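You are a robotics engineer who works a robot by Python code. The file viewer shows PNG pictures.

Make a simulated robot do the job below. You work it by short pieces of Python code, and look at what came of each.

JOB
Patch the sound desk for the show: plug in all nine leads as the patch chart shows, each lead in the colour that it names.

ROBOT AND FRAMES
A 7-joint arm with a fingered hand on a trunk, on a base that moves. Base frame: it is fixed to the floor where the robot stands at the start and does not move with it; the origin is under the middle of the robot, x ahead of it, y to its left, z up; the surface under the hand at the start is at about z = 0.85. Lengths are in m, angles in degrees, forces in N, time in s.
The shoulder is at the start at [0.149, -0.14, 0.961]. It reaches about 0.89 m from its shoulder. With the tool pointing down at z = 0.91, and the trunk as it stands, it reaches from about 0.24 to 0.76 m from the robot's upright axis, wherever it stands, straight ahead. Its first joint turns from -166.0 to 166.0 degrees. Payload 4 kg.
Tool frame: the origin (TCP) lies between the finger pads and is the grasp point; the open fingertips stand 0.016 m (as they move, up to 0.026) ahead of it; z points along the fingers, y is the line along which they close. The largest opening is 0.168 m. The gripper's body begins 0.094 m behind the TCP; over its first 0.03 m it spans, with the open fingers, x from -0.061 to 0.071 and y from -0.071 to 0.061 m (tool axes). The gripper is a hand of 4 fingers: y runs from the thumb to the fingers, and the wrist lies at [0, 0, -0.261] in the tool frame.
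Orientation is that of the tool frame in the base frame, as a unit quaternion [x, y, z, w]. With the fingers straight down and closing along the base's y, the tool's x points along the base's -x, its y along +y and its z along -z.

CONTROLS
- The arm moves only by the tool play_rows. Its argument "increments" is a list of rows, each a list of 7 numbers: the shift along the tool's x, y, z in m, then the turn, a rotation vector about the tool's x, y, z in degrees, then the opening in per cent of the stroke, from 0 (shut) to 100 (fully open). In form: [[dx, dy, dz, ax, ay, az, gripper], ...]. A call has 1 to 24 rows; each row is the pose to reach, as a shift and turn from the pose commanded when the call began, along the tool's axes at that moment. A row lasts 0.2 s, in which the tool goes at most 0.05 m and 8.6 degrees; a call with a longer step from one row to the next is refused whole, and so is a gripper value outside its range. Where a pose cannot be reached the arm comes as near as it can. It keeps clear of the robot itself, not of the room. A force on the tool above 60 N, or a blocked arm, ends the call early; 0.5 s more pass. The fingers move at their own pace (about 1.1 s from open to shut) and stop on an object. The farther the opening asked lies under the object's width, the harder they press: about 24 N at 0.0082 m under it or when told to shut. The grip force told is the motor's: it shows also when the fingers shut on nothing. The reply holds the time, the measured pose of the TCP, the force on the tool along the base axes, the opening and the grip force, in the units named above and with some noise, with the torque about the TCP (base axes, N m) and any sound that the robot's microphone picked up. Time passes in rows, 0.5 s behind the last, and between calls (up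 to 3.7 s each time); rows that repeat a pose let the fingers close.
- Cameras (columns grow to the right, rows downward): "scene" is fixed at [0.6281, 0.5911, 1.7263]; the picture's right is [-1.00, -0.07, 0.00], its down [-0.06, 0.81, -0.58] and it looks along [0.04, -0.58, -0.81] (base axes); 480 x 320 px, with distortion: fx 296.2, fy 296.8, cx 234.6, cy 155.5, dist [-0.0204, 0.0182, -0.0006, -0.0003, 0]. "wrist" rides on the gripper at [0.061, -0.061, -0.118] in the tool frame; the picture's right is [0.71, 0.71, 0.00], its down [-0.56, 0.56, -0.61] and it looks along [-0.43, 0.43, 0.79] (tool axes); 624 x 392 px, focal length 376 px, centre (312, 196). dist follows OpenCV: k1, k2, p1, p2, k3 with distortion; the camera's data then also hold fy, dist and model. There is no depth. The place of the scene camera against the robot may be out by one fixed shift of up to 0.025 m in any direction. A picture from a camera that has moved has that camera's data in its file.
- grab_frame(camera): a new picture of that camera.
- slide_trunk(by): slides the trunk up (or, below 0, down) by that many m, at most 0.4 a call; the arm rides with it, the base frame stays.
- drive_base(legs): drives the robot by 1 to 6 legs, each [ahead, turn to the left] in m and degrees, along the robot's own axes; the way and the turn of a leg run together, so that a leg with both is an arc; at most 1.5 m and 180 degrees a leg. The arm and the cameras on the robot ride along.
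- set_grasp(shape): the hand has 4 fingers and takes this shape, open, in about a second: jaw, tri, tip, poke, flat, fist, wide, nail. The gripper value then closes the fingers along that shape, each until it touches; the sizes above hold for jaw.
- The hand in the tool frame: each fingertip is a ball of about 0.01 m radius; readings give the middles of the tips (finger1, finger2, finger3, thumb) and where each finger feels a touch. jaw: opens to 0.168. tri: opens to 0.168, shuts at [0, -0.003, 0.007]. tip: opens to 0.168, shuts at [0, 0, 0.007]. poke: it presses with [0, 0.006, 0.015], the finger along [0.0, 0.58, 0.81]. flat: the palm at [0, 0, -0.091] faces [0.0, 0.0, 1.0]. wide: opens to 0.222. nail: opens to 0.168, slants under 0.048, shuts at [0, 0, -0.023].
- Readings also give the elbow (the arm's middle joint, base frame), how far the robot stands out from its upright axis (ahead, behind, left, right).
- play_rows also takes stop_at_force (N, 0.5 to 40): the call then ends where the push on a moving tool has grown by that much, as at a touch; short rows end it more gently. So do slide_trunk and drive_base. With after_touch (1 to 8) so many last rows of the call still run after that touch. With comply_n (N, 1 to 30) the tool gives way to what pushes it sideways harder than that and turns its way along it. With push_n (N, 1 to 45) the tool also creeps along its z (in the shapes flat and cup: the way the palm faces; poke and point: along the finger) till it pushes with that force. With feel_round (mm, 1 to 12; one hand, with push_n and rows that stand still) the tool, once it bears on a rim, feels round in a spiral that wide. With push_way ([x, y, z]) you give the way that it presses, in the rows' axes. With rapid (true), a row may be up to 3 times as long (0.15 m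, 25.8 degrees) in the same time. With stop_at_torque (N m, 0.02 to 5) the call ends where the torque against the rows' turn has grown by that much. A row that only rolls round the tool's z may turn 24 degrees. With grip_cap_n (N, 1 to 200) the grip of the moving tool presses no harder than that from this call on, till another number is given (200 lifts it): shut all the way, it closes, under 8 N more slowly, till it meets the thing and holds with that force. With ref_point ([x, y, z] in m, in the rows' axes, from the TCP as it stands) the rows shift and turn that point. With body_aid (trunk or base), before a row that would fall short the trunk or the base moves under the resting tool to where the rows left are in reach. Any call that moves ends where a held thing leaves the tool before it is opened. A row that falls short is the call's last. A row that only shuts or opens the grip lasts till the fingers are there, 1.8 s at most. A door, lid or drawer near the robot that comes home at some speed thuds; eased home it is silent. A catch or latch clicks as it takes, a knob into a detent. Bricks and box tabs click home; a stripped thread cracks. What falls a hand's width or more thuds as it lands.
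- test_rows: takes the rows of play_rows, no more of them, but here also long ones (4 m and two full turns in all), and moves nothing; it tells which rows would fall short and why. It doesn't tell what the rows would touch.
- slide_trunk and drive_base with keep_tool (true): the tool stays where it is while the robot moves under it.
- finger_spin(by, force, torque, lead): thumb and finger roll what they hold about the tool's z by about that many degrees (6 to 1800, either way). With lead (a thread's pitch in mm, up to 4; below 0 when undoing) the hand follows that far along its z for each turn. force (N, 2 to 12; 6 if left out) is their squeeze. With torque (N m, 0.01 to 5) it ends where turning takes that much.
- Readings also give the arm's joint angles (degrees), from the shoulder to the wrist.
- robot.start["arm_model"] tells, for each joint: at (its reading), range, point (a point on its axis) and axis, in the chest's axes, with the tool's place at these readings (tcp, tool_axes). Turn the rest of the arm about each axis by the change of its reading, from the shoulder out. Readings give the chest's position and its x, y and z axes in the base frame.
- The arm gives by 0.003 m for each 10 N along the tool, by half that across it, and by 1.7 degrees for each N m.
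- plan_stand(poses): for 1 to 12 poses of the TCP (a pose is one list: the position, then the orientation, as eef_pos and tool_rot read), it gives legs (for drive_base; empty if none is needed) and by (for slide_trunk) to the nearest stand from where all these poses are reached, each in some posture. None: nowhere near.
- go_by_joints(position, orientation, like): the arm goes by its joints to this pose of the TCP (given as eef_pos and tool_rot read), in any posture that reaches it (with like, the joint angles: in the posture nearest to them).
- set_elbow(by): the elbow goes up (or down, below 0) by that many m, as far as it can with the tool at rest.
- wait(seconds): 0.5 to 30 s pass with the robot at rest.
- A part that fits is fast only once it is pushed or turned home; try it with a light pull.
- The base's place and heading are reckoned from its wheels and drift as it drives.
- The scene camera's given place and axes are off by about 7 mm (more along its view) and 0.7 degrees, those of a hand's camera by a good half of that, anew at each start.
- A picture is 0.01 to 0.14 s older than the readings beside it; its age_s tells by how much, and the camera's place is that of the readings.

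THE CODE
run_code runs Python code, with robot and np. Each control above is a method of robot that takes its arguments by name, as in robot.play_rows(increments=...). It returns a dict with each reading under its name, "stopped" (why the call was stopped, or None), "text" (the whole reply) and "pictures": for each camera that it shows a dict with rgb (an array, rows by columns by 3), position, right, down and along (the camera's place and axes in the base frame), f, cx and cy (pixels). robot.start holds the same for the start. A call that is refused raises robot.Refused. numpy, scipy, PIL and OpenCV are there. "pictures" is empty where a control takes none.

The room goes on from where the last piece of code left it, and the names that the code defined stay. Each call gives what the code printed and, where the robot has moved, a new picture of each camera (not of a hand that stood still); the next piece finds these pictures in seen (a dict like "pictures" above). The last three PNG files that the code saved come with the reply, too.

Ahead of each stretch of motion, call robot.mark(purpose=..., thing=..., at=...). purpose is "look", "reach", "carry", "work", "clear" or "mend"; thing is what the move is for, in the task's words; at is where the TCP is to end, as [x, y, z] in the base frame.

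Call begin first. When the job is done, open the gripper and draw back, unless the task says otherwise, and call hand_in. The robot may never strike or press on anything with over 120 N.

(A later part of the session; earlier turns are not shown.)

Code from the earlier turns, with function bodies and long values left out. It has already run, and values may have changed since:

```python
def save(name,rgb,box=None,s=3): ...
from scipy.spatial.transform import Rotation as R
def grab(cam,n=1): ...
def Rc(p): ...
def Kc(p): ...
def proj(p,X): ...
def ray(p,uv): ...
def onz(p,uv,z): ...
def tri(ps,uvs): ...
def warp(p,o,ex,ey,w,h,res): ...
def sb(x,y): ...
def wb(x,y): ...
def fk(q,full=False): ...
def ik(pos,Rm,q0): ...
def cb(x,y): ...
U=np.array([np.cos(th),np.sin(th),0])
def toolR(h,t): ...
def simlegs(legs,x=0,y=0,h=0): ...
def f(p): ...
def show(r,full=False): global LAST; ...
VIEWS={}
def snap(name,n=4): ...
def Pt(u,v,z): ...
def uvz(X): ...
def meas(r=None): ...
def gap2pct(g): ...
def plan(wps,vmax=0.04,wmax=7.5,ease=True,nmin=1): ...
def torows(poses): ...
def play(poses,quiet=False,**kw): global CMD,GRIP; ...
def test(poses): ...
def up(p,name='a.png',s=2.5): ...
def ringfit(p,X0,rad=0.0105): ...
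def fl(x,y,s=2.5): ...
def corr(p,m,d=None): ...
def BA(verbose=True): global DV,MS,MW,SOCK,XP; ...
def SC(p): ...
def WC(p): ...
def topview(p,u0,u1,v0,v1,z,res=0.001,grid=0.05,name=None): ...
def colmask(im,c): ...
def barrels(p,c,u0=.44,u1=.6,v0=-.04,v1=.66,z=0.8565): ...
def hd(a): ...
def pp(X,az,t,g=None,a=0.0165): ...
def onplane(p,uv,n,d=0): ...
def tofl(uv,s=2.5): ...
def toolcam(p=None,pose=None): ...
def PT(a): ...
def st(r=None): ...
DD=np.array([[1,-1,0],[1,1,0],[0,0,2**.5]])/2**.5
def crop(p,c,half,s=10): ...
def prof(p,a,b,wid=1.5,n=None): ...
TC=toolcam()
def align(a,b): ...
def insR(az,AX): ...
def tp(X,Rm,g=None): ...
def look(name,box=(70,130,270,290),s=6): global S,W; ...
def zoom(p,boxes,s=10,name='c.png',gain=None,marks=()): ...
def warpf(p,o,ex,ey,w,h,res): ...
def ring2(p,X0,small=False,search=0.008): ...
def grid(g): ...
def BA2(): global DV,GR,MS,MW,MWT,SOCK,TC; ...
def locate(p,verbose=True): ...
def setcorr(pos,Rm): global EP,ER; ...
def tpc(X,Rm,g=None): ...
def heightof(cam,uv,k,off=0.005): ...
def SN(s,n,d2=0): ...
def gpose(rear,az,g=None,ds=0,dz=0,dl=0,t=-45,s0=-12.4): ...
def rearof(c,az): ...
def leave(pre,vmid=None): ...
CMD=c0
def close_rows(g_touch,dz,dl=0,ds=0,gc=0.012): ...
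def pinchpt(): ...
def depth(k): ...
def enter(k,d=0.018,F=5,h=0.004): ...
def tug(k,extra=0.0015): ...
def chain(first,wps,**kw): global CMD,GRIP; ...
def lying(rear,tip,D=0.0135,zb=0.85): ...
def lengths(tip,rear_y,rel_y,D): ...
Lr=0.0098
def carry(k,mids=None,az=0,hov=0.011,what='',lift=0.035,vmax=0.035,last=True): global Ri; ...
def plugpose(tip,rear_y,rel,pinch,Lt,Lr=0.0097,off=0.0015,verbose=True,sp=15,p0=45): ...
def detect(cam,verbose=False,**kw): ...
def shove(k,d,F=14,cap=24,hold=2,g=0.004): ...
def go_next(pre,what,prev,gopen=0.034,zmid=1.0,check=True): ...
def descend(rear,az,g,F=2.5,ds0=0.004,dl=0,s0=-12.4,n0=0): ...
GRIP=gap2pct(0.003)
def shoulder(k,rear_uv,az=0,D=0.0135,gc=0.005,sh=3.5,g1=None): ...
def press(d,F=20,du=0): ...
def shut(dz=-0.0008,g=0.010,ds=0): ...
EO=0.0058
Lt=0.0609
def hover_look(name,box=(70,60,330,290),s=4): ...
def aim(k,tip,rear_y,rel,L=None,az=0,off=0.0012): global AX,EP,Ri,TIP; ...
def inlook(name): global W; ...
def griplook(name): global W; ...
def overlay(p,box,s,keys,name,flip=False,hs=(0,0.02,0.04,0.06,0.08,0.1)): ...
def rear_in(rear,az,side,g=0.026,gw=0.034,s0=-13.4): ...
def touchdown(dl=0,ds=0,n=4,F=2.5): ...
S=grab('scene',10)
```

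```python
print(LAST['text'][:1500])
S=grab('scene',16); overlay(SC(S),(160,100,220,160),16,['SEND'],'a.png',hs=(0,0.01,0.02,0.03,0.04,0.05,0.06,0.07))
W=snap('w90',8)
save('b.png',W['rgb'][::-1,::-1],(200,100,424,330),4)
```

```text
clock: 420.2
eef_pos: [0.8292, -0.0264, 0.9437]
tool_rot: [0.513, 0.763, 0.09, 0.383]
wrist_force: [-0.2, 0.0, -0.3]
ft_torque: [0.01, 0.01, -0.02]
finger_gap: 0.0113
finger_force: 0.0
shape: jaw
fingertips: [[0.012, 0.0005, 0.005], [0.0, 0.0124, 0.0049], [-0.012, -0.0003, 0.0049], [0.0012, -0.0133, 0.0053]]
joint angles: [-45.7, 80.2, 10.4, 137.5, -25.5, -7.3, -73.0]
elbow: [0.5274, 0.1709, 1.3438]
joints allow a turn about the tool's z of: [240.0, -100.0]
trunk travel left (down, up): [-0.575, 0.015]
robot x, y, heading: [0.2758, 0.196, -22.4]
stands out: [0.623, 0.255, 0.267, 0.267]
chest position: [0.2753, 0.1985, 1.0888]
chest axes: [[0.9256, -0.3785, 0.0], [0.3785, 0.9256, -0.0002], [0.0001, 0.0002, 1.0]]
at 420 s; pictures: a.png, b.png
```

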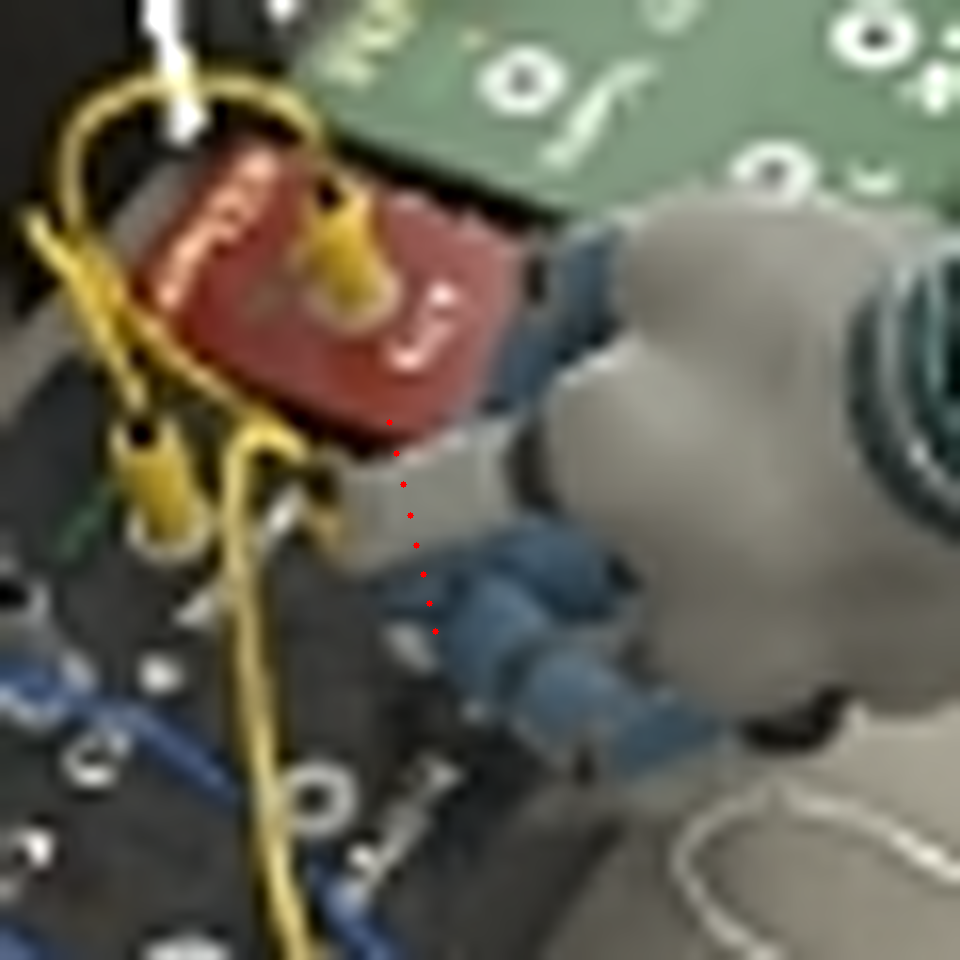

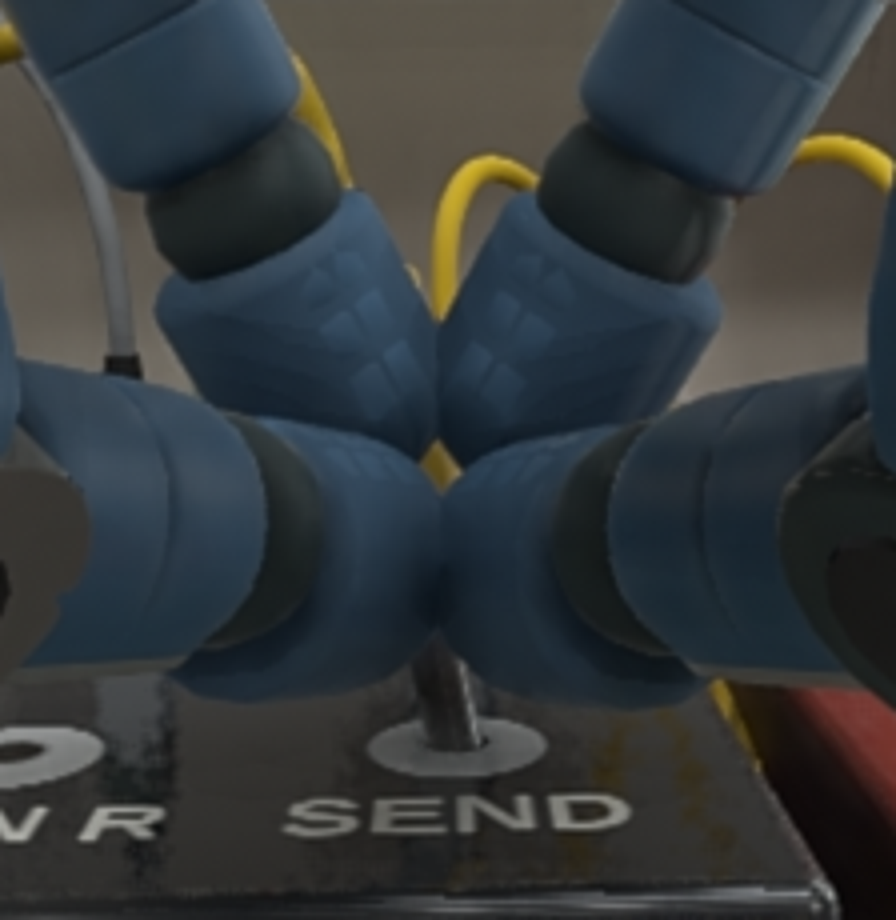

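```python
pos,Rm,cam=locate(W); cam['rgb']=W['rgb']
def fb(x,y): return (623-(200+(x+.5)/4-.5),391-(100+(y+.5)/4-.5))
r1=ray(cam,[fb(457,745)])[0]
sc=SC(S)
for sl in (0.17,0.2,0.24):
    r2=ray(cam,[fb(457-sl*400,345)])[0]; n=np.cross(r1,r2); n/=np.linalg.norm(n)
    for px in ((318,488),(300,462),(330,525)):
        d=ray(sc,[(160+(px[0]+.5)/16-.5,100+(px[1]+.5)/16-.5)])[0]
        t=((cam['position']-sc['position'])@n)/(d@n); X=sc['position']+t*d; e=uvz(X-SOCK['SEND'])
        print(sl,px,(e*1e3).round(1),'len',round(np.linalg.norm(e)*1e3,1),'lean u,v',np.degrees(np.arctan2(e[:2],e[2])).round(1))
print(uvz(SOCK['SEND']))
print(robot.start['arm_model'])
```

```text
seen ['MAINR'] d [ 0.38  0.12  1.33 -0.   -0.06  0.01] res 0.01 true-CMD mm [-0.1  2.3 -0.7] deg [0.23 0.02 0.42]
0.17 (318, 488) [16.5  7.7 48.2] len 51.5 lean u,v [18.9  9.1]
0.17 (300, 462) [18.4  9.  57.1] len 60.7 lean u,v [17.9  9. ]
0.17 (330, 525) [17.7  5.5 33. ] len 37.8 lean u,v [28.2  9.5]
0.2 (318, 488) [14.6  9.7 51.4] len 54.3 lean u,v [15.9 10.7]
0.2 (300, 462) [16.2 11.4 60.9] len 64.0 lean u,v [14.9 10.6]
0.2 (330, 525) [16.3  7.  35.4] len 39.6 lean u,v [24.7 11.2]
0.24 (318, 488) [11.8 12.6 56.2] len 58.8 lean u,v [11.9 12.6]
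0.24 (300, 462) [12.9 14.9 66.4] len 69.3 lean u,v [11.  12.6]
0.24 (330, 525) [14.3  9.2 38.9] len 42.5 lean u,v [20.2 13.3]
[0.7982 0.2895 0.9056]
{'at': [57.71, -47.97, -20.96, 92.22, -0.02, 108.73, -99.72], 'range': [[-164.0, 164.0], [-135.0, 135.0], [-84.0, 118.0], [2.0, 147.0], [-84.0, 84.0], [-115.0, 115.0], [-172.0, 172.0]], 'point': [[0.06, 0.0, -0.1597], [0.1487, -0.1403, -0.0797], [0.1487, -0.1403, 0.0001], [0.0893, -0.1301, 0.2578], [0.2754, -0.162, 0.3598], [0.3453, -0.174, 0.3839], [0.3453, -0.174, 0.3139]], 'axis': [[0.0, 0.0, -1.0], [0.0, 0.0, -1.0], [0.1692, 0.9856, 0.0], [0.1692, 0.9856, 0.0], [0.3165, -0.0543, -0.947], [0.1688, 0.9856, -0.0002], [0.0, -0.0002, -1.0]], 'slides': [False, False, False, False, False, False, False], 'tcp': [0.3453, -0.174, 0.1231], 'tool_axes': [[-1.0, -0.0001, 0.0], [-0.0001, 1.0, -0.0002], [0.0, -0.0002, -1.0]]}
at 420 s; pictures: none, as the robot has not moved
```

```python
robot.mark(purpose='mend',thing='regrip the yellow plug that stands leaning in MIXER SEND',at=(CMD[0]-0.006*U).round(3).tolist())
p0,R0=CMD[0].copy(),CMD[1]
play([(p0-0.004*U,R0,GRIP),(p0-0.006*U,R0,gap2pct(0.040)),(p0-0.006*U,R0,gap2pct(0.040))]); st()
print(np.degrees(np.arctan2(U[1],U[0])))
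c0=CMD[0].copy()
r=robot.drive_base(legs=[[-0.07,0]],keep_tool=True); show(r); print(r['joint angles'],r['robot x, y, heading'])
mp,mR=meas(); print(uvz(mp-c0)*1e3)
CMD=[mp,mR]
look('w91',(150,90,250,180),9)
```

```text
t 421.3 stop None pos [0.8248, -0.0247, 0.9421] F [0.4, -0.3, 0.6] gap 0.0395 gf 0.0
 uvz [0.7725 0.2901 0.9421] err mm [ 1.2  1.9 -1.4] deg [0.18 0.14 0.34] q [-45.7, 81.0, 9.8, 138.6, -26.0, -7.6, -73.9] chest 1.0888
  tips(d1,d2,z) [[20.6, 21.0, 6.9], [-20.2, 20.6, 7.1], [-20.7, -21.3, 7.3], [20.7, -20.4, 7.1]] r [29.4, 28.9, 29.7, 29.1]
-22.3
t 423.2 stop None pos [0.8275, -0.0245, 0.9414] F [0.1, 0.5, -0.3] gap 0.0394 gf 0.0
[-43.6, 69.9, 18.6, 124.4, -19.9, -5.4, -64.8] [0.2126, 0.2231, -22.4]
[ 3.6  3.1 -2.1]
at 423 s; pictures: scene, wrist, a.png, b.png
```

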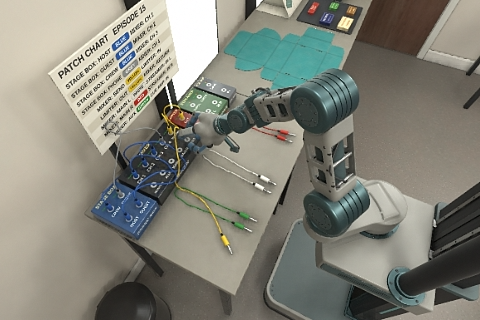

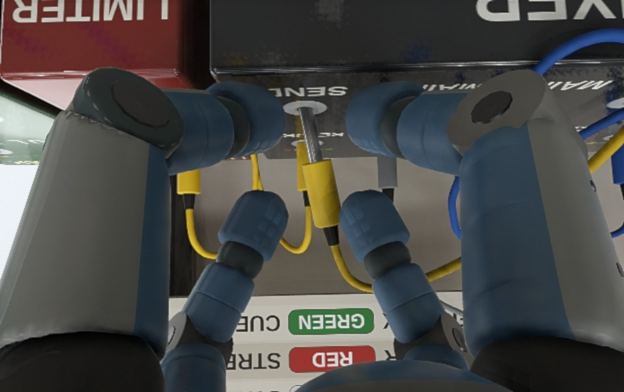

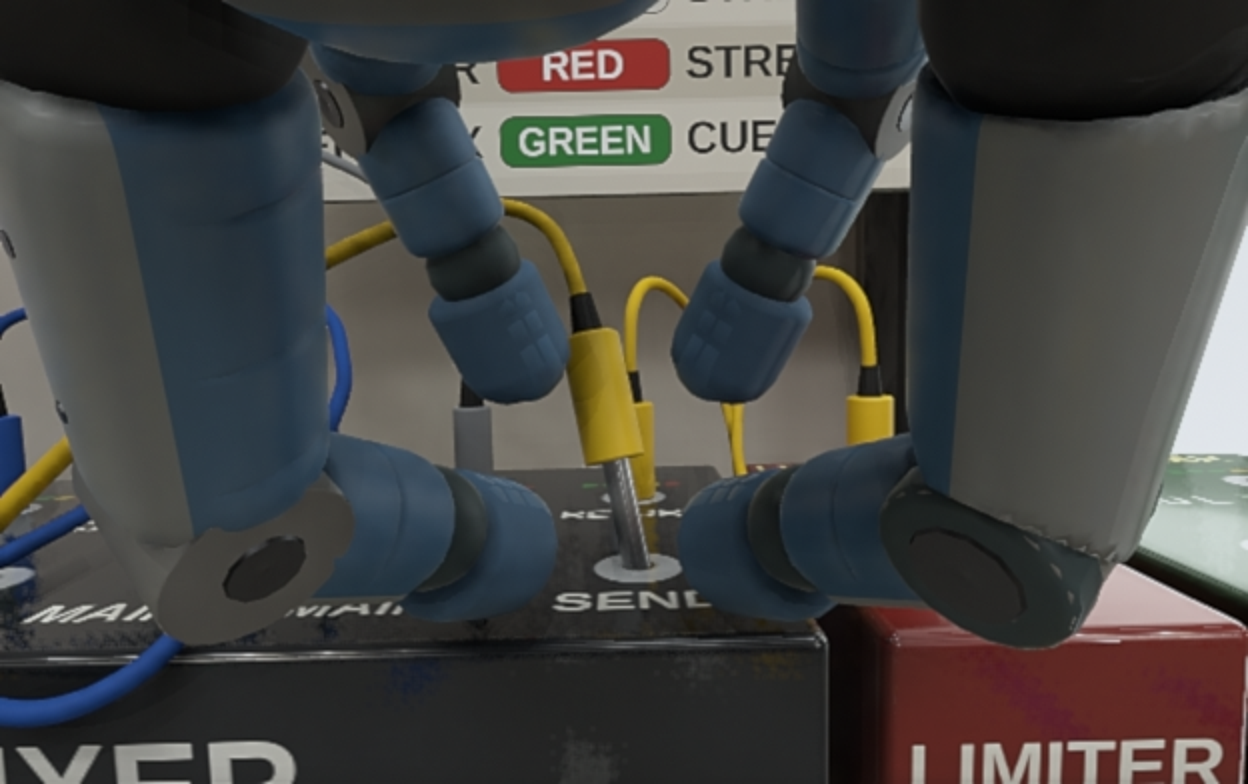

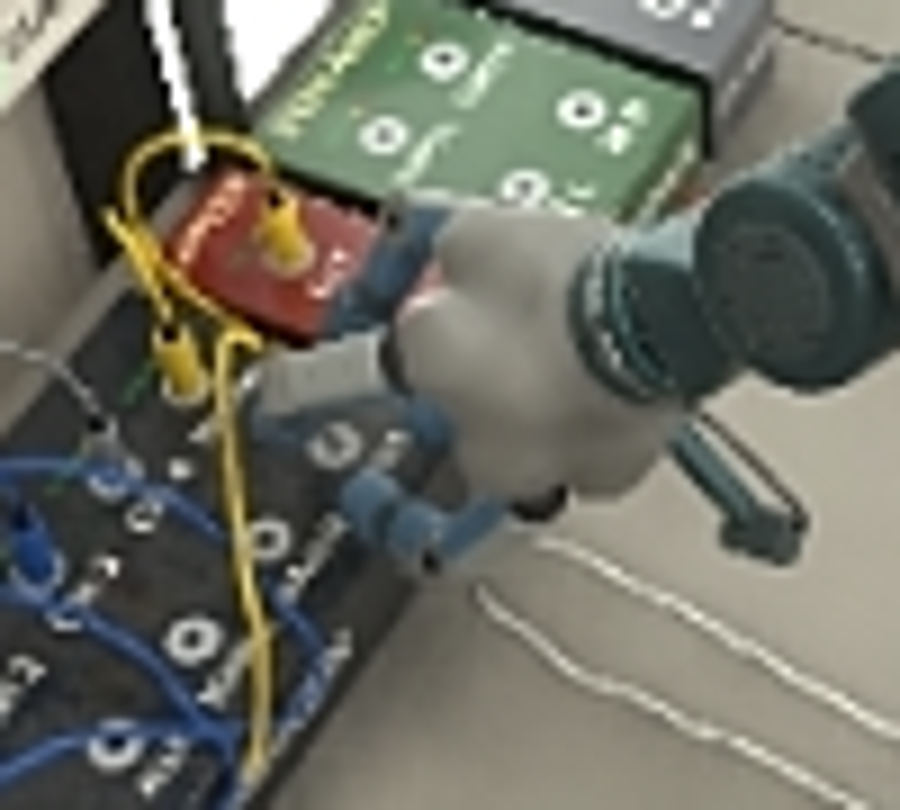

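```python
W=snap('w92',10); zoom(W,[(290,90,340,170),(300,150,350,255)])
pos,Rm,cam=locate(W); print(proj(cam,SOCK['SEND']))
```

```text
seen [] d [0. 0. 0. 0. 0. 0.] res None true-CMD mm [-0.2  2.3 -0.2] deg [ 0.05  0.03 -0.03]
[[302.25381885 110.73076734]]
at 423 s; pictures: c.png
```

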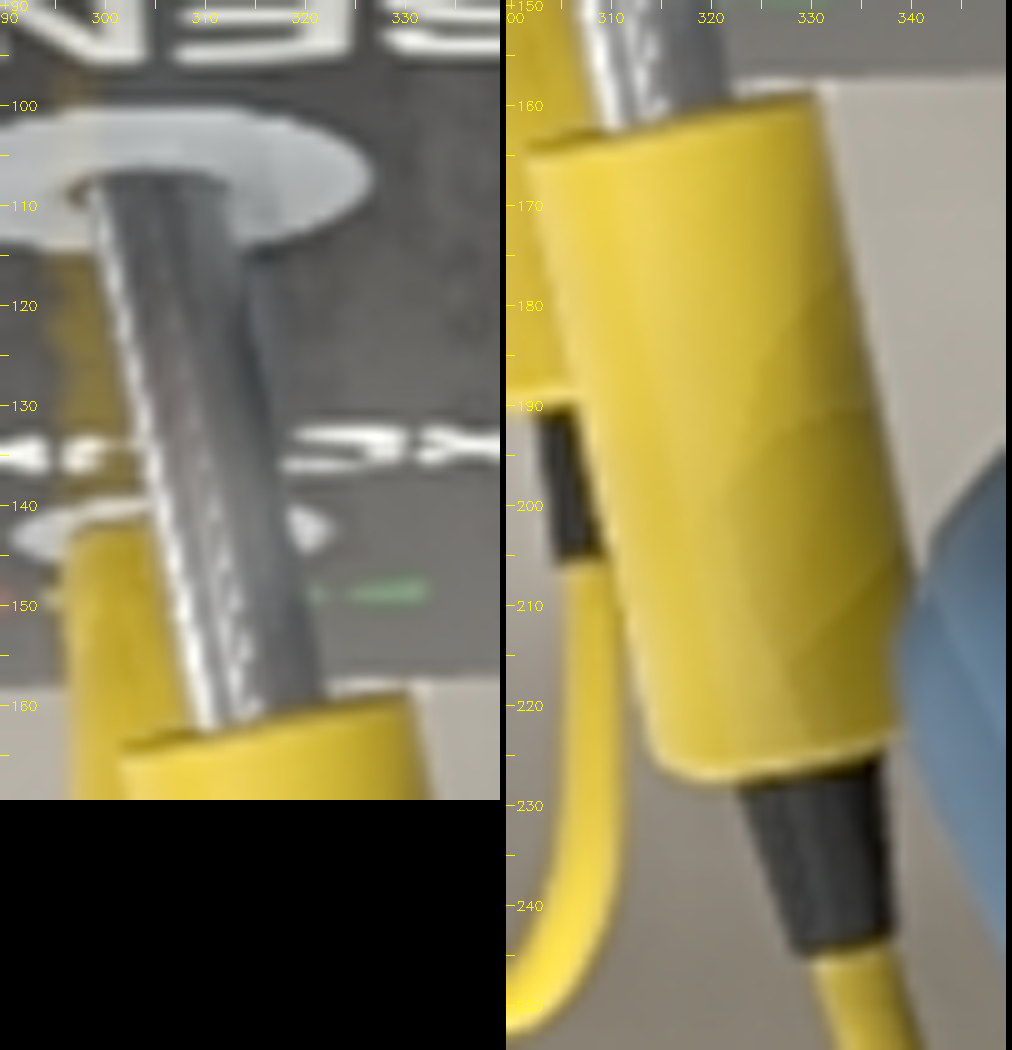

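```python
def dep(cam,X): return float((X-cam['position'])@cam['along'])
for nm,k,hw in (('w88','SEND',23.3),('w89','SEND',22.65),('w77','CH2',23.1),('w67','CH1',22.6),('w72','HOST',23.2)):
    _,_,c=locate(VIEWS[nm],False); print(nm,round(hw*dep(c,SOCK[k])/376.5*1e3,2),round(dep(c,SOCK[k]),4))
pos,Rm,cam=locate(W,False)
print(dep(cam,SOCK['SEND']),dep(cam,SOCK['RETURN']),proj(cam,SOCK['RETURN']))
zoom(W,[(270,90,340,150),(360,120,420,200)],s=8)
```

```text
w88 10.22 0.1652
w89 10.18 0.1692
w77 10.31 0.1681
w67 10.28 0.1713
w72 10.44 0.1695
0.1715831677891042 0.2393163827471282 [[305.49657838 145.04350435]]
at 423 s; pictures: c.png
```

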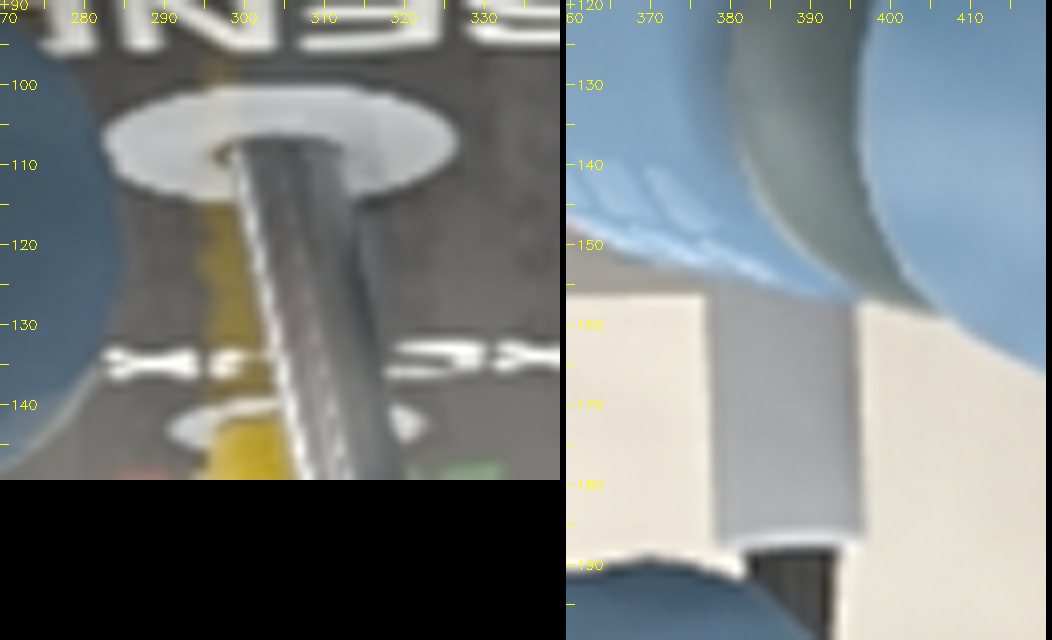

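```python
mp,mR=meas(); cam=toolcam(W,(pos,Rm)) if False else cam
rh=ray(cam,[(304.5,108.3)])[0]; Hc=cam['position']+rh*0.1732/(rh@cam['along'])
rf=ray(cam,[(316.1,161.4)])[0]; rs=ray(cam,[(333.3,244.3)])[0]
n=np.cross(ray(cam,[(305.7,110)])[0],rs); n/=np.linalg.norm(n)
ax=np.cross(n,rf); ax/=np.linalg.norm(ax); ax*=np.sign(ax[2])
Fc=cam['position']+rf*((Hc-cam['position'])@rf); Rr=Fc+0.030*ax
print('hole-SOCK',uvz(Hc-SOCK['SEND'])*1e3,'axis',uvz(ax),np.degrees(np.arctan2(uvz(ax)[:2],ax[2])),'exposed pin',(Fc-Hc)@ax,'front depth',dep(cam,Fc),'width',29.55*dep(cam,Fc)/376.5)
print('rear px',proj(cam,Rr),'sleeve px',proj(cam,Rr+0.0098*ax))
AX0=DD.T@np.array([.5**.5,0,.5**.5]); REAR0=DD.T@np.array([-19.4,0,2.2])*1e-3
Rg=align(toolR(hd(0),45)@AX0,-ax)@toolR(hd(0),45)
pg=Rr-Rg@REAR0
e=pos-mp; print('true-meas',uvz(e)*1e3,'target',uvz(pg),'now',uvz(pos))
def clear(ps,g=0.040):
    r=0.01+g/2; tips=np.array([[r,0,.007],[0,r,.007],[-r,0,.007],[0,-r,.007]])
    pts=np.array([Fc+s*ax for s in np.linspace(0,0.03,16)]); out=[]
    for p,Rq,_ in ps:
        X=p+e+tips@Rq.T; out.append((np.linalg.norm(X[:,None]-pts[None],axis=2).min(1)*1e3-16.8).round(1))
    return np.array(out)
hh=Rg@(DD.T@np.array([-1,0,1])/2**.5)
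ps=plan([(pg-e-0.016*hh,Rg,gap2pct(0.040)),(pg-e,Rg,gap2pct(0.040))],vmax=0.008,wmax=5,ease=False)
print(clear([(CMD[0],CMD[1],0)]+ps)); print(robot.test_rows(increments=torows(ps))['text'])
```

```text
hole-SOCK [ 1.5  1.  -1.6] axis [0.179  0.1812 0.967 ] [10.4870509  10.61303108] exposed pin 0.024906585776290822 front depth 0.17536817679029348 width 0.013763956505054907
rear px [[328.92580854 223.79793949]] sleeve px [[333.03407032 243.7847551 ]]
true-meas [-0.2  2.3 -0.2] target [0.7922 0.2988 0.948 ] now [0.7747 0.2937 0.9412]
[[27.6  3.8 12.9 28.6]
 [28.8  5.4 11.  29. ]
 [29.7  6.7  9.2 29.7]
 [30.1  7.3  7.8 30. ]
 [29.3  7.   7.  29.3]
 [24.   5.   5.  24. ]
 [16.3  4.9  4.9 16.3]]
every row is in reach
fingertips at the last pose, as now bent (base frame): [[0.84, -0.005, 0.928], [0.873, -0.014, 0.951], [0.859, -0.052, 0.959], [0.826, -0.043, 0.936]]
at 423 s; pictures: scene, wrist
```

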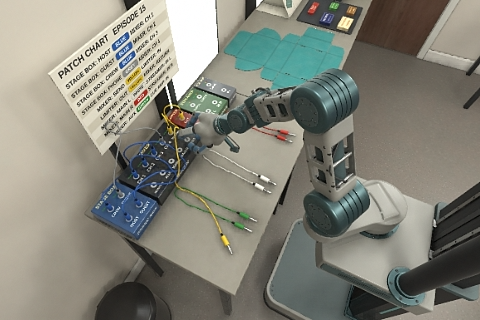

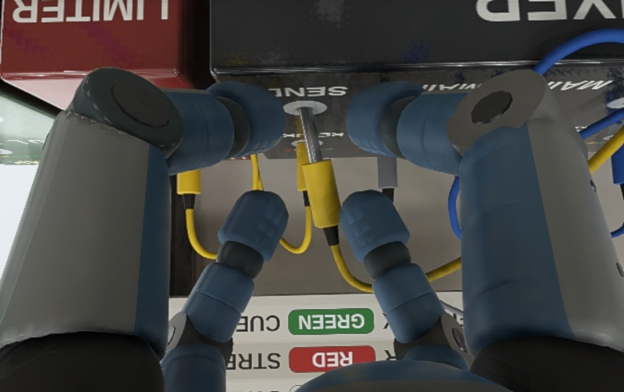

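```python
robot.mark(purpose='mend',thing='regrip the yellow plug that stands leaning in MIXER SEND',at=(pg-e).round(3).tolist())
play(ps); st(); W=snap('w93'); up(W,s=2)
print('expected rear,sleeve,front,hole px',proj(TC,[REAR0+EO*(DD.T@np.array([1,0,-1])/2**.5),REAR0-0.0098*AX0,REAR0+0.03*AX0,REAR0+0.0549*AX0]).round(1))
zoom(W,[(285,70,345,170),(285,160,345,255)],s=8)
```

```text
t 424.7 stop None pos [0.8463, -0.0263, 0.9485] F [-0.3, 0.3, -0.6] gap 0.0394 gf 0.0
 uvz [0.793  0.2968 0.9485] err mm [0.6 0.3 0.3] deg [ 0.08 -0.04  0.28] q [-46.2, 57.9, 20.4, 111.0, 1.3, 12.6, -61.5] chest 1.0892
  tips(d1,d2,z) [[20.6, 21.0, 6.9], [-20.2, 20.6, 7.1], [-20.7, -21.3, 7.3], [20.7, -20.4, 7.1]] r [29.4, 28.9, 29.7, 29.1]
expected rear,sleeve,front,hole px [[313.5 214.3]
 [313.4 238.7]
 [313.9 145.7]
 [314.3  90.2]]
at 425 s; pictures: scene, wrist, a.png, c.png
```

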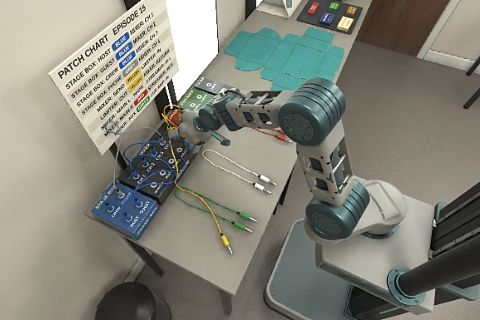

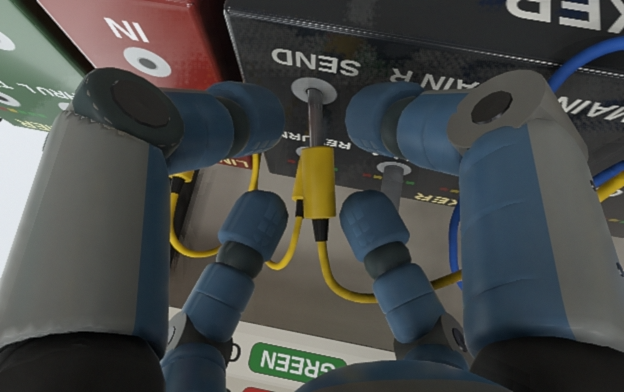

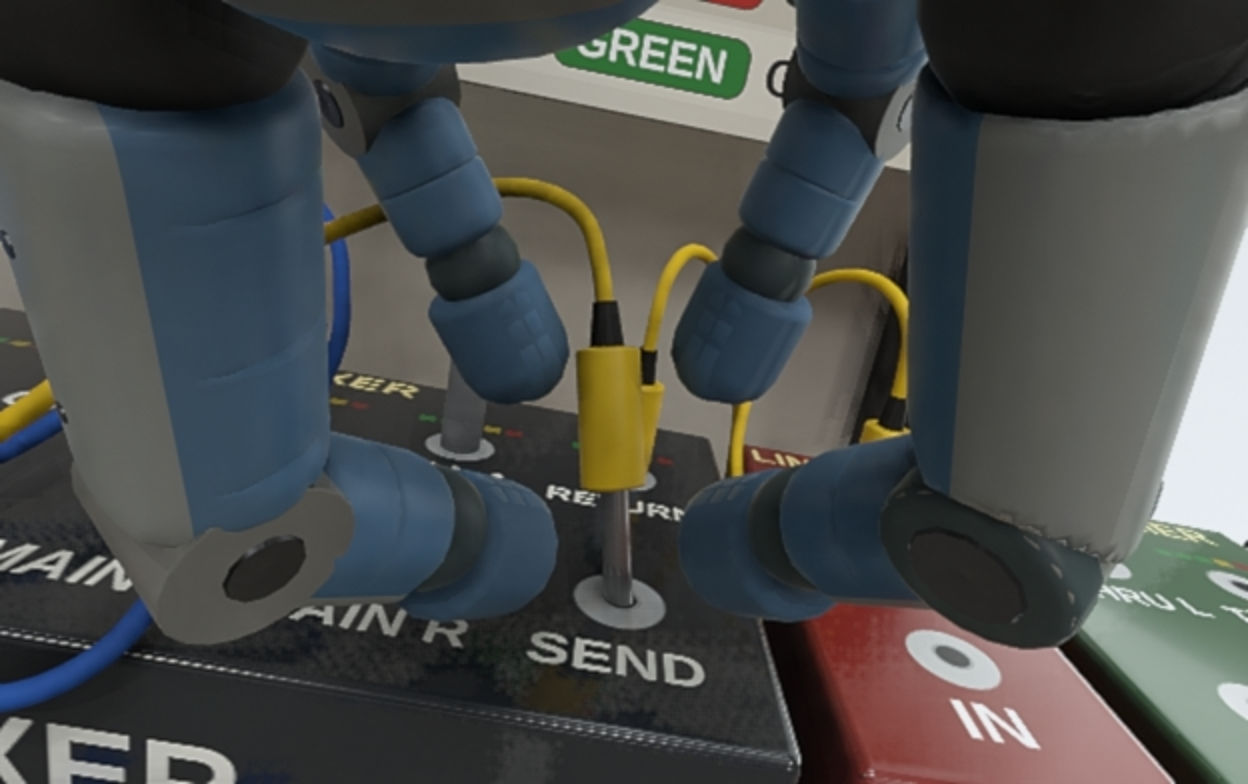

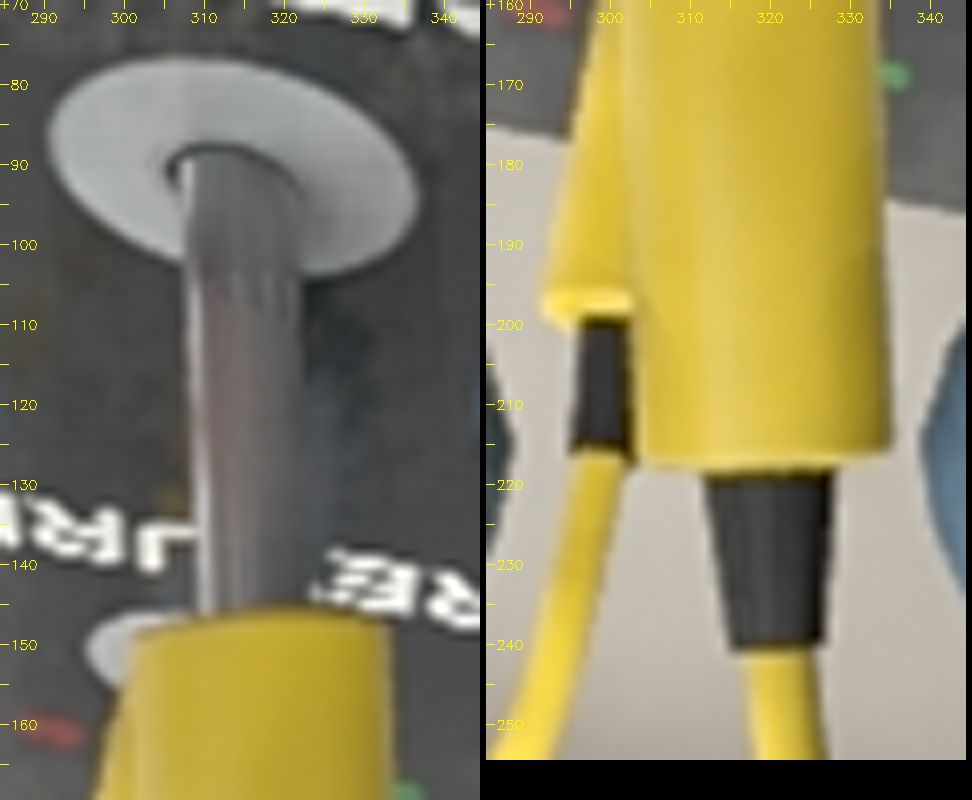

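```python
print(dep(TC,REAR0),13.76*376.5/dep(TC,REAR0)/1e3,dep(TC,REAR0+0.03*AX0),13.76*376.5/dep(TC,REAR0+0.03*AX0)/1e3, dep(TC,REAR0+0.0549*AX0))
pos,Rm,cam=locate(W); print(dep(cam,SOCK['SEND']),proj(cam,SOCK['SEND']))
```

```text
0.1586231514969847 32.660049627739745 0.16215356014273186 31.948974758493517 0.16508379931870196
 seen [] d [0. 0. 0. 0. 0. 0.] res None true-CMD mm [-1.3  0.5  0.7] deg [ 0.01 -0.14  0.28]
0.1643236300655549 [[314.86559789  91.34344474]]
at 425 s; pictures: none, as the robot has not moved
```

```python
p0,R0=CMD[0].copy(),CMD[1]
fw=R0@(DD.T@np.array([-1,0,1])/2**.5); lf=R0@(DD.T@np.array([0,1,0])); print(uvz(fw),uvz(lf))
tg=p0+0.0035*fw+0.002*lf-0.0005*(R0@AX0)
play([(tg,R0,gap2pct(0.031))]*2); st(); W=snap('w94'); zoom(W,[(285,70,345,170),(285,160,345,255)],s=8)
```

```text
[ 0.9837 -0.0165 -0.179 ] [-0.0165  0.9833 -0.1812]
t 425.6 stop None pos [0.8493, -0.0244, 0.9483] F [0.2, 0.1, 0.3] gap 0.0345 gf 0.4
 uvz [0.795  0.2997 0.9483] err mm [-0.9  1.2  0.6] deg [-0.13 -0.21  0.19] q [-46.3, 57.4, 21.0, 110.4, 1.6, 12.6, -61.1] chest 1.0892
  tips(d1,d2,z) [[14.6, 15.8, 4.6], [-15.3, 14.8, 3.2], [-16.1, -14.9, 3.4], [16.7, -16.8, 4.9]] r [21.5, 21.3, 21.9, 23.7]
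at 426 s; pictures: scene, wrist, c.png
```

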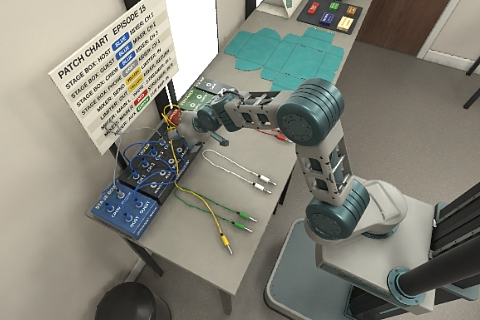

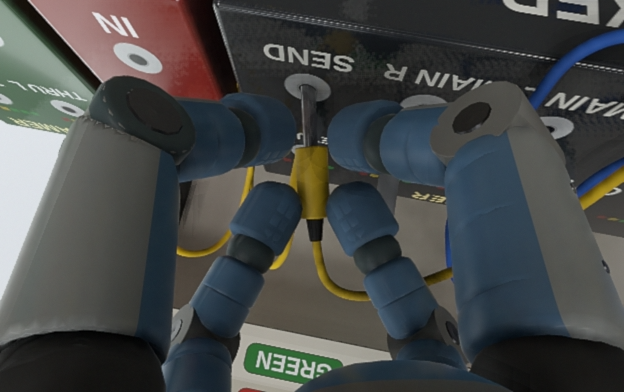

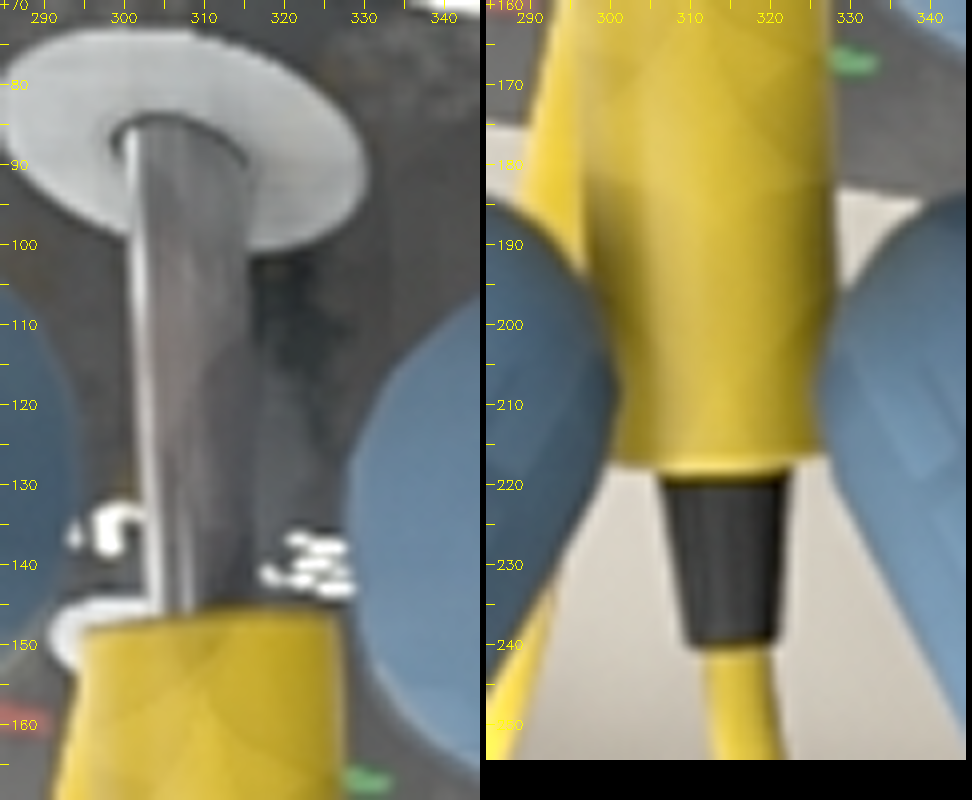

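```python
r=robot.grab_frame(camera='wrist'); print({k:r.get(k) for k in ('clock','finger_gap','fingertips','touch','eef_pos')})
W=snap('w95',10); zoom(W,[(280,65,340,165),(285,160,345,255)],s=8); up(W,s=2)
S=grab('scene',16); overlay(SC(S),(160,100,220,160),14,['SEND'],'b.png',hs=(0,0.02,0.04,0.06))
```

```text
{'clock': None, 'finger_gap': None, 'fingertips': None, 'touch': None, 'eef_pos': None}
at 426 s; pictures: c.png, a.png, b.png
```

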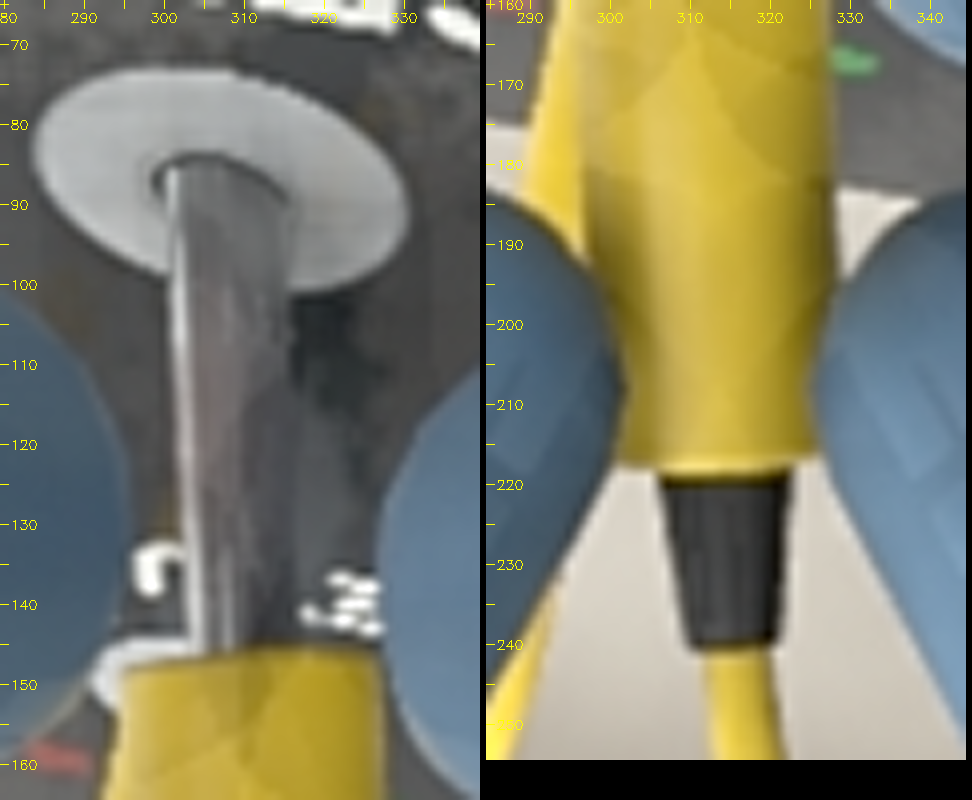

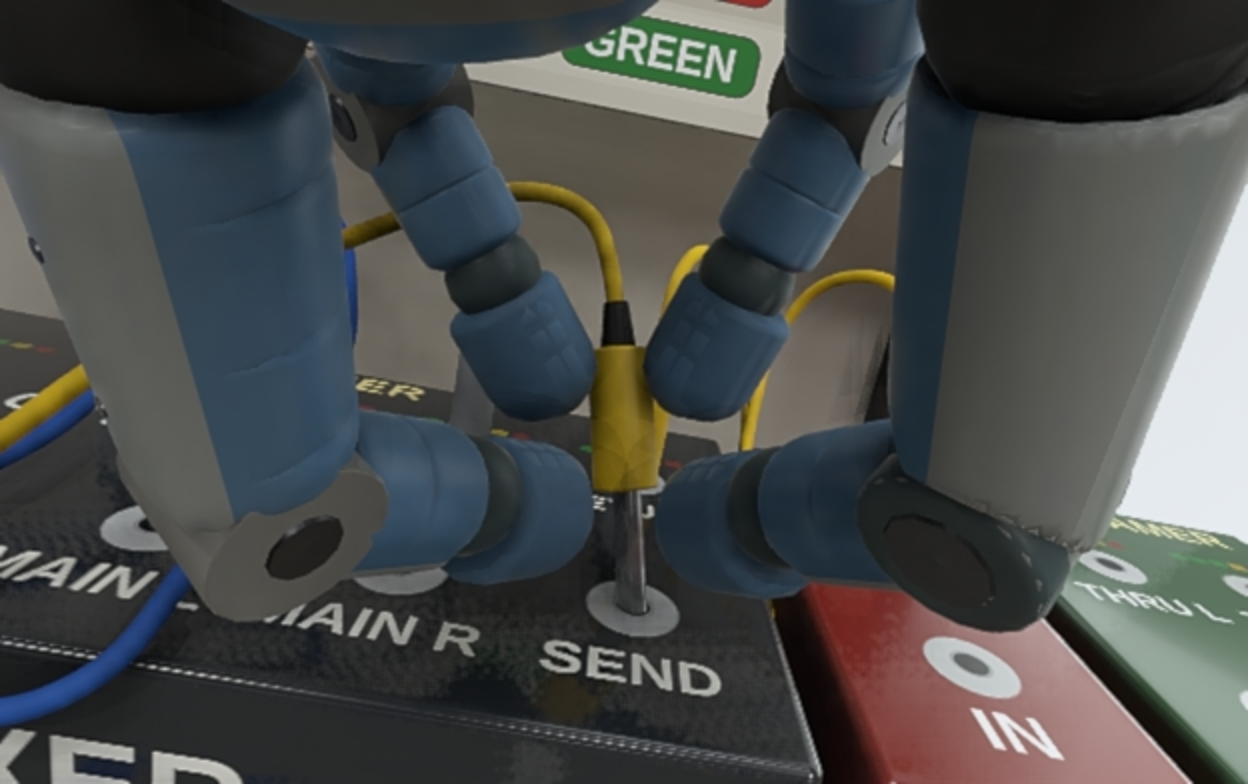

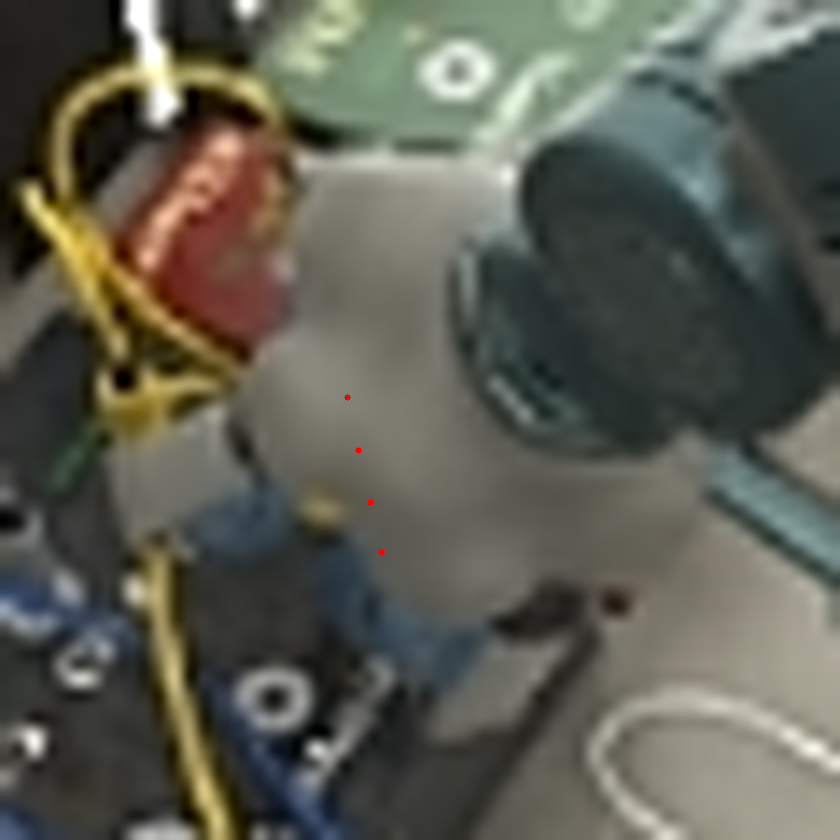

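```python
def widths(nm,ys,xc,hw,ch=0):
    im=VIEWS[nm]['rgbf']; out=[]
    for y in ys:
        row=im[y,xc-hw:xc+hw+1]; f=row.sum(1) if ch==0 else (row[:,0]-row[:,2])/(row.sum(1)+1e-6)
        c=np.median(f[hw-2:hw+3]); res=[]
        for sgn in (-1,1):
            g=f[hw::sgn]; 
            d=np.abs(np.diff(g)); i=int(np.argmax(d[2:]))+2; lo,hi=max(i-2,0),min(i+3,len(d))
            res.append((d[lo:hi]*(np.arange(lo,hi)+.5)).sum()/d[lo:hi].sum())
        out.append((y,round(res[0]+res[1],2),round(xc+(res[1]-res[0])/2,2)))
    return out
print('w88',widths('w88',range(222,235,2),314,9))
print('w86',widths('w86',range(220,239,2),314,11))
print('w93',widths('w93',range(220,240,2),320,11))
print('w95',widths('w95',range(221,240,2),315,11))
print('w92',widths('w92',range(230,243,2),331,10))
print('b93',widths('w93',[152,156,160,206,209,212,214],319,20,1))
print('b95',widths('w95',[150,152,154],311,20,1))
print('b85',widths('w85',[150,153,156,180,183],312,20,1))
```

```text
w88 [(222, np.float64(15.17), np.float64(314.09)), (224, np.float64(14.49), np.float64(314.04)), (226, np.float64(14.2), np.float64(313.99)), (228, np.float64(13.92), np.float64(314.03)), (230, np.float64(13.37), np.float64(314.31)), (232, np.float64(12.94), np.float64(314.3)), (234, np.float64(12.64), np.float64(314.14))]
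w86 [(220, np.float64(16.65), np.float64(314.06)), (222, np.float64(15.95), np.float64(313.7)), (224, np.float64(14.68), np.float64(313.98)), (226, np.float64(14.79), np.float64(313.89)), (228, np.float64(14.63), np.float64(313.83)), (230, np.float64(14.67), np.float64(313.86)), (232, np.float64(12.97), np.float64(314.2)), (234, np.float64(12.46), np.float64(314.02)), (236, np.float64(12.03), np.float64(314.07)), (238, np.float64(12.3), np.float64(314.21))]
w93 [(220, np.float64(16.52), np.float64(319.95)), (222, np.float64(16.35), np.float64(319.99)), (224, np.float64(15.83), np.float64(320.23)), (226, np.float64(15.27), np.float64(320.33)), (228, np.float64(15.0), np.float64(320.27)), (230, np.float64(14.25), np.float64(320.44)), (232, np.float64(13.86), np.float64(320.44)), (234, np.float64(13.46), np.float64(320.48)), (236, np.float64(12.87), np.float64(320.74)), (238, np.float64(12.59), np.float64(320.84))]
w95 [(221, np.float64(16.62), np.float64(314.42)), (223, np.float64(15.88), np.float64(314.55)), (225, np.float64(15.45), np.float64(314.56)), (227, np.float64(15.22), np.float64(314.62)), (229, np.float64(14.61), np.float64(314.88)), (231, np.float64(14.36), np.float64(314.98)), (233, np.float64(13.64), np.float64(315.12)), (235, np.float64(13.18), np.float64(315.09)), (237, np.float64(12.7), np.float64(315.15)), (239, np.float64(11.85), np.float64(315.37))]
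w92 [(230, np.float64(14.38), np.float64(330.4)), (232, np.float64(13.94), np.float64(330.71)), (234, np.float64(13.58), np.float64(331.32)), (236, np.float64(12.8), np.float64(331.7)), (238, np.float64(12.48), np.float64(332.05)), (240, np.float64(11.75), np.float64(332.45)), (242, np.float64(11.05), np.float64(332.83))]
b93 [(152, np.float64(31.45), np.float64(317.07)), (156, np.float64(32.45), np.float64(317.67)), (160, np.float64(34.02), np.float64(316.91)), (206, np.float64(33.11), np.float64(317.98)), (209, np.float64(33.18), np.float64(318.02)), (212, np.float64(32.93), np.float64(318.26)), (214, np.float64(32.91), np.float64(318.35))]
b95 [(150, np.float64(31.83), np.float64(311.33)), (152, np.float64(32.59), np.float64(311.69)), (154, np.float64(34.97), np.float64(310.57))]
b85 [(150, np.float64(29.53), np.float64(311.97)), (153, np.float64(30.91), np.float64(312.57)), (156, np.float64(29.83), np.float64(312.04)), (180, np.float64(29.49), np.float64(312.09)), (183, np.float64(32.34), np.float64(310.53))]
at 426 s; pictures: none, as the robot has not moved
```

```python
def at_depth(px,d):
    r=ray(TC,[px])[0]; return TC['position']+r*d/(r@TC['along'])
Ht=at_depth((307.3,87.5),0.162); St=at_depth((315.3,240.3),0.1637); axt=(Ht-St)/np.linalg.norm(Ht-St)
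Rt=St+0.0098*axt; print('len',np.linalg.norm(Ht-St),'rear',DD@Rt*1e3,'axis',DD@axt)
mp,mR=meas(); p0,R0=CMD[0].copy(),CMD[1]
aw=R0@axt; print('lean',np.degrees(np.arctan2(uvz(-aw)[:2],-aw[2])))
Pw=p0+R0@(Rt+0.0075*axt)
a50=DD.T@np.array([np.sin(np.radians(49)),0,np.cos(np.radians(49))])
R1=align(R0@a50,aw)@R0; R1=R.from_rotvec(-aw*np.radians(22)).as_matrix()@R1
Pt0=DD.T@np.array([-14.0,0,7.6])*1e-3
print('dep pinch',dep(TC,Pt0),dep(TC,Rt+0.0075*axt))
from scipy.spatial.transform import Slerp
sl=Slerp([0,1],R.from_matrix([R0,R1])); Pa=Rt+0.0075*axt; ps=[]
for f,g_ in ((.2,0),(.45,.2),(.7,.5),(.9,.85),(1,1)):
    Rq=sl(f).as_matrix(); ps.append((Pw-Rq@(Pa+(Pt0-Pa)*g_),Rq,gap2pct(0.037)))
print(robot.test_rows(increments=torows(ps))['text'])
print(uvz(ps[-1][0]),uvz(R1[:,2]))
```

```text
len 0.06605907280102714 rear [-23.44639384   0.29027273   5.15450317] axis [ 0.79978048 -0.05862717  0.59742283]
lean [19.00616869 14.3006541 ]
dep pinch 0.15952184681874096 0.1632547924190734
every row is in reach
fingertips at the last pose, as now bent (base frame): [[0.843, -0.021, 0.94], [0.867, -0.018, 0.952], [0.867, -0.046, 0.955], [0.841, -0.05, 0.941]]
[0.8011 0.2929 0.9502] [ 0.4463  0.0897 -0.8904]
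at 426 s; pictures: scene, wrist
```

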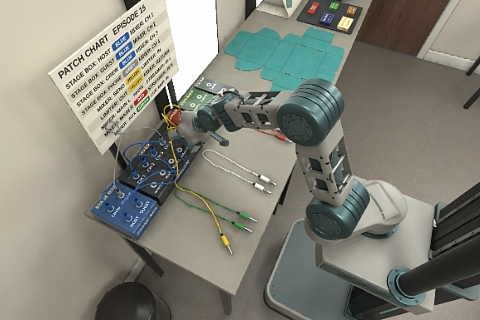

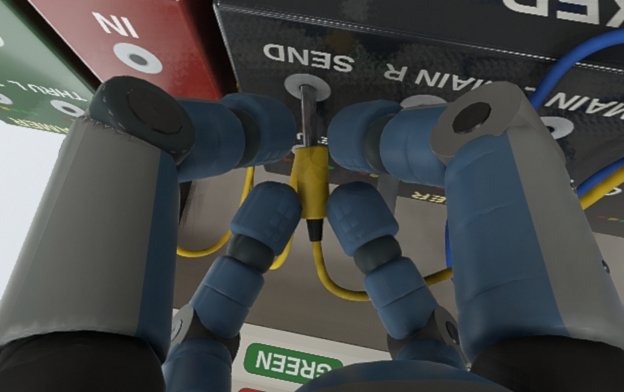

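```python
play(ps+[ps[-1]]); st(); W=snap('w96',8); zoom(W,[(280,65,345,165),(285,160,345,255)],s=8); up(W,s=2)
print('expected',proj(TC,[Pt0-0.0075*a50,Pt0-0.0173*a50,Pt0+0.0488*a50]).round(1))
```

```text
t 427.4 stop None pos [0.8524, -0.032, 0.9493] F [-0.5, -1.0, -0.5] gap 0.0358 gf 0.1
 uvz [0.8008 0.2938 0.9493] err mm [-0.3  0.9 -0.9] deg [-0.28  0.14 -0.27] q [-34.0, 53.0, 23.1, 102.0, -14.9, 30.1, -77.4] chest 1.0892
  tips(d1,d2,z) [[20.2, 19.3, 7.3], [-20.4, 19.9, 7.4], [-19.4, -20.5, 6.8], [19.4, -20.1, 6.3]] r [27.9, 28.5, 28.2, 27.9]
expected [[313.5 215. ]
 [313.4 238.3]
 [314.3  83.9]]
at 427 s; pictures: scene, wrist, c.png, a.png
```

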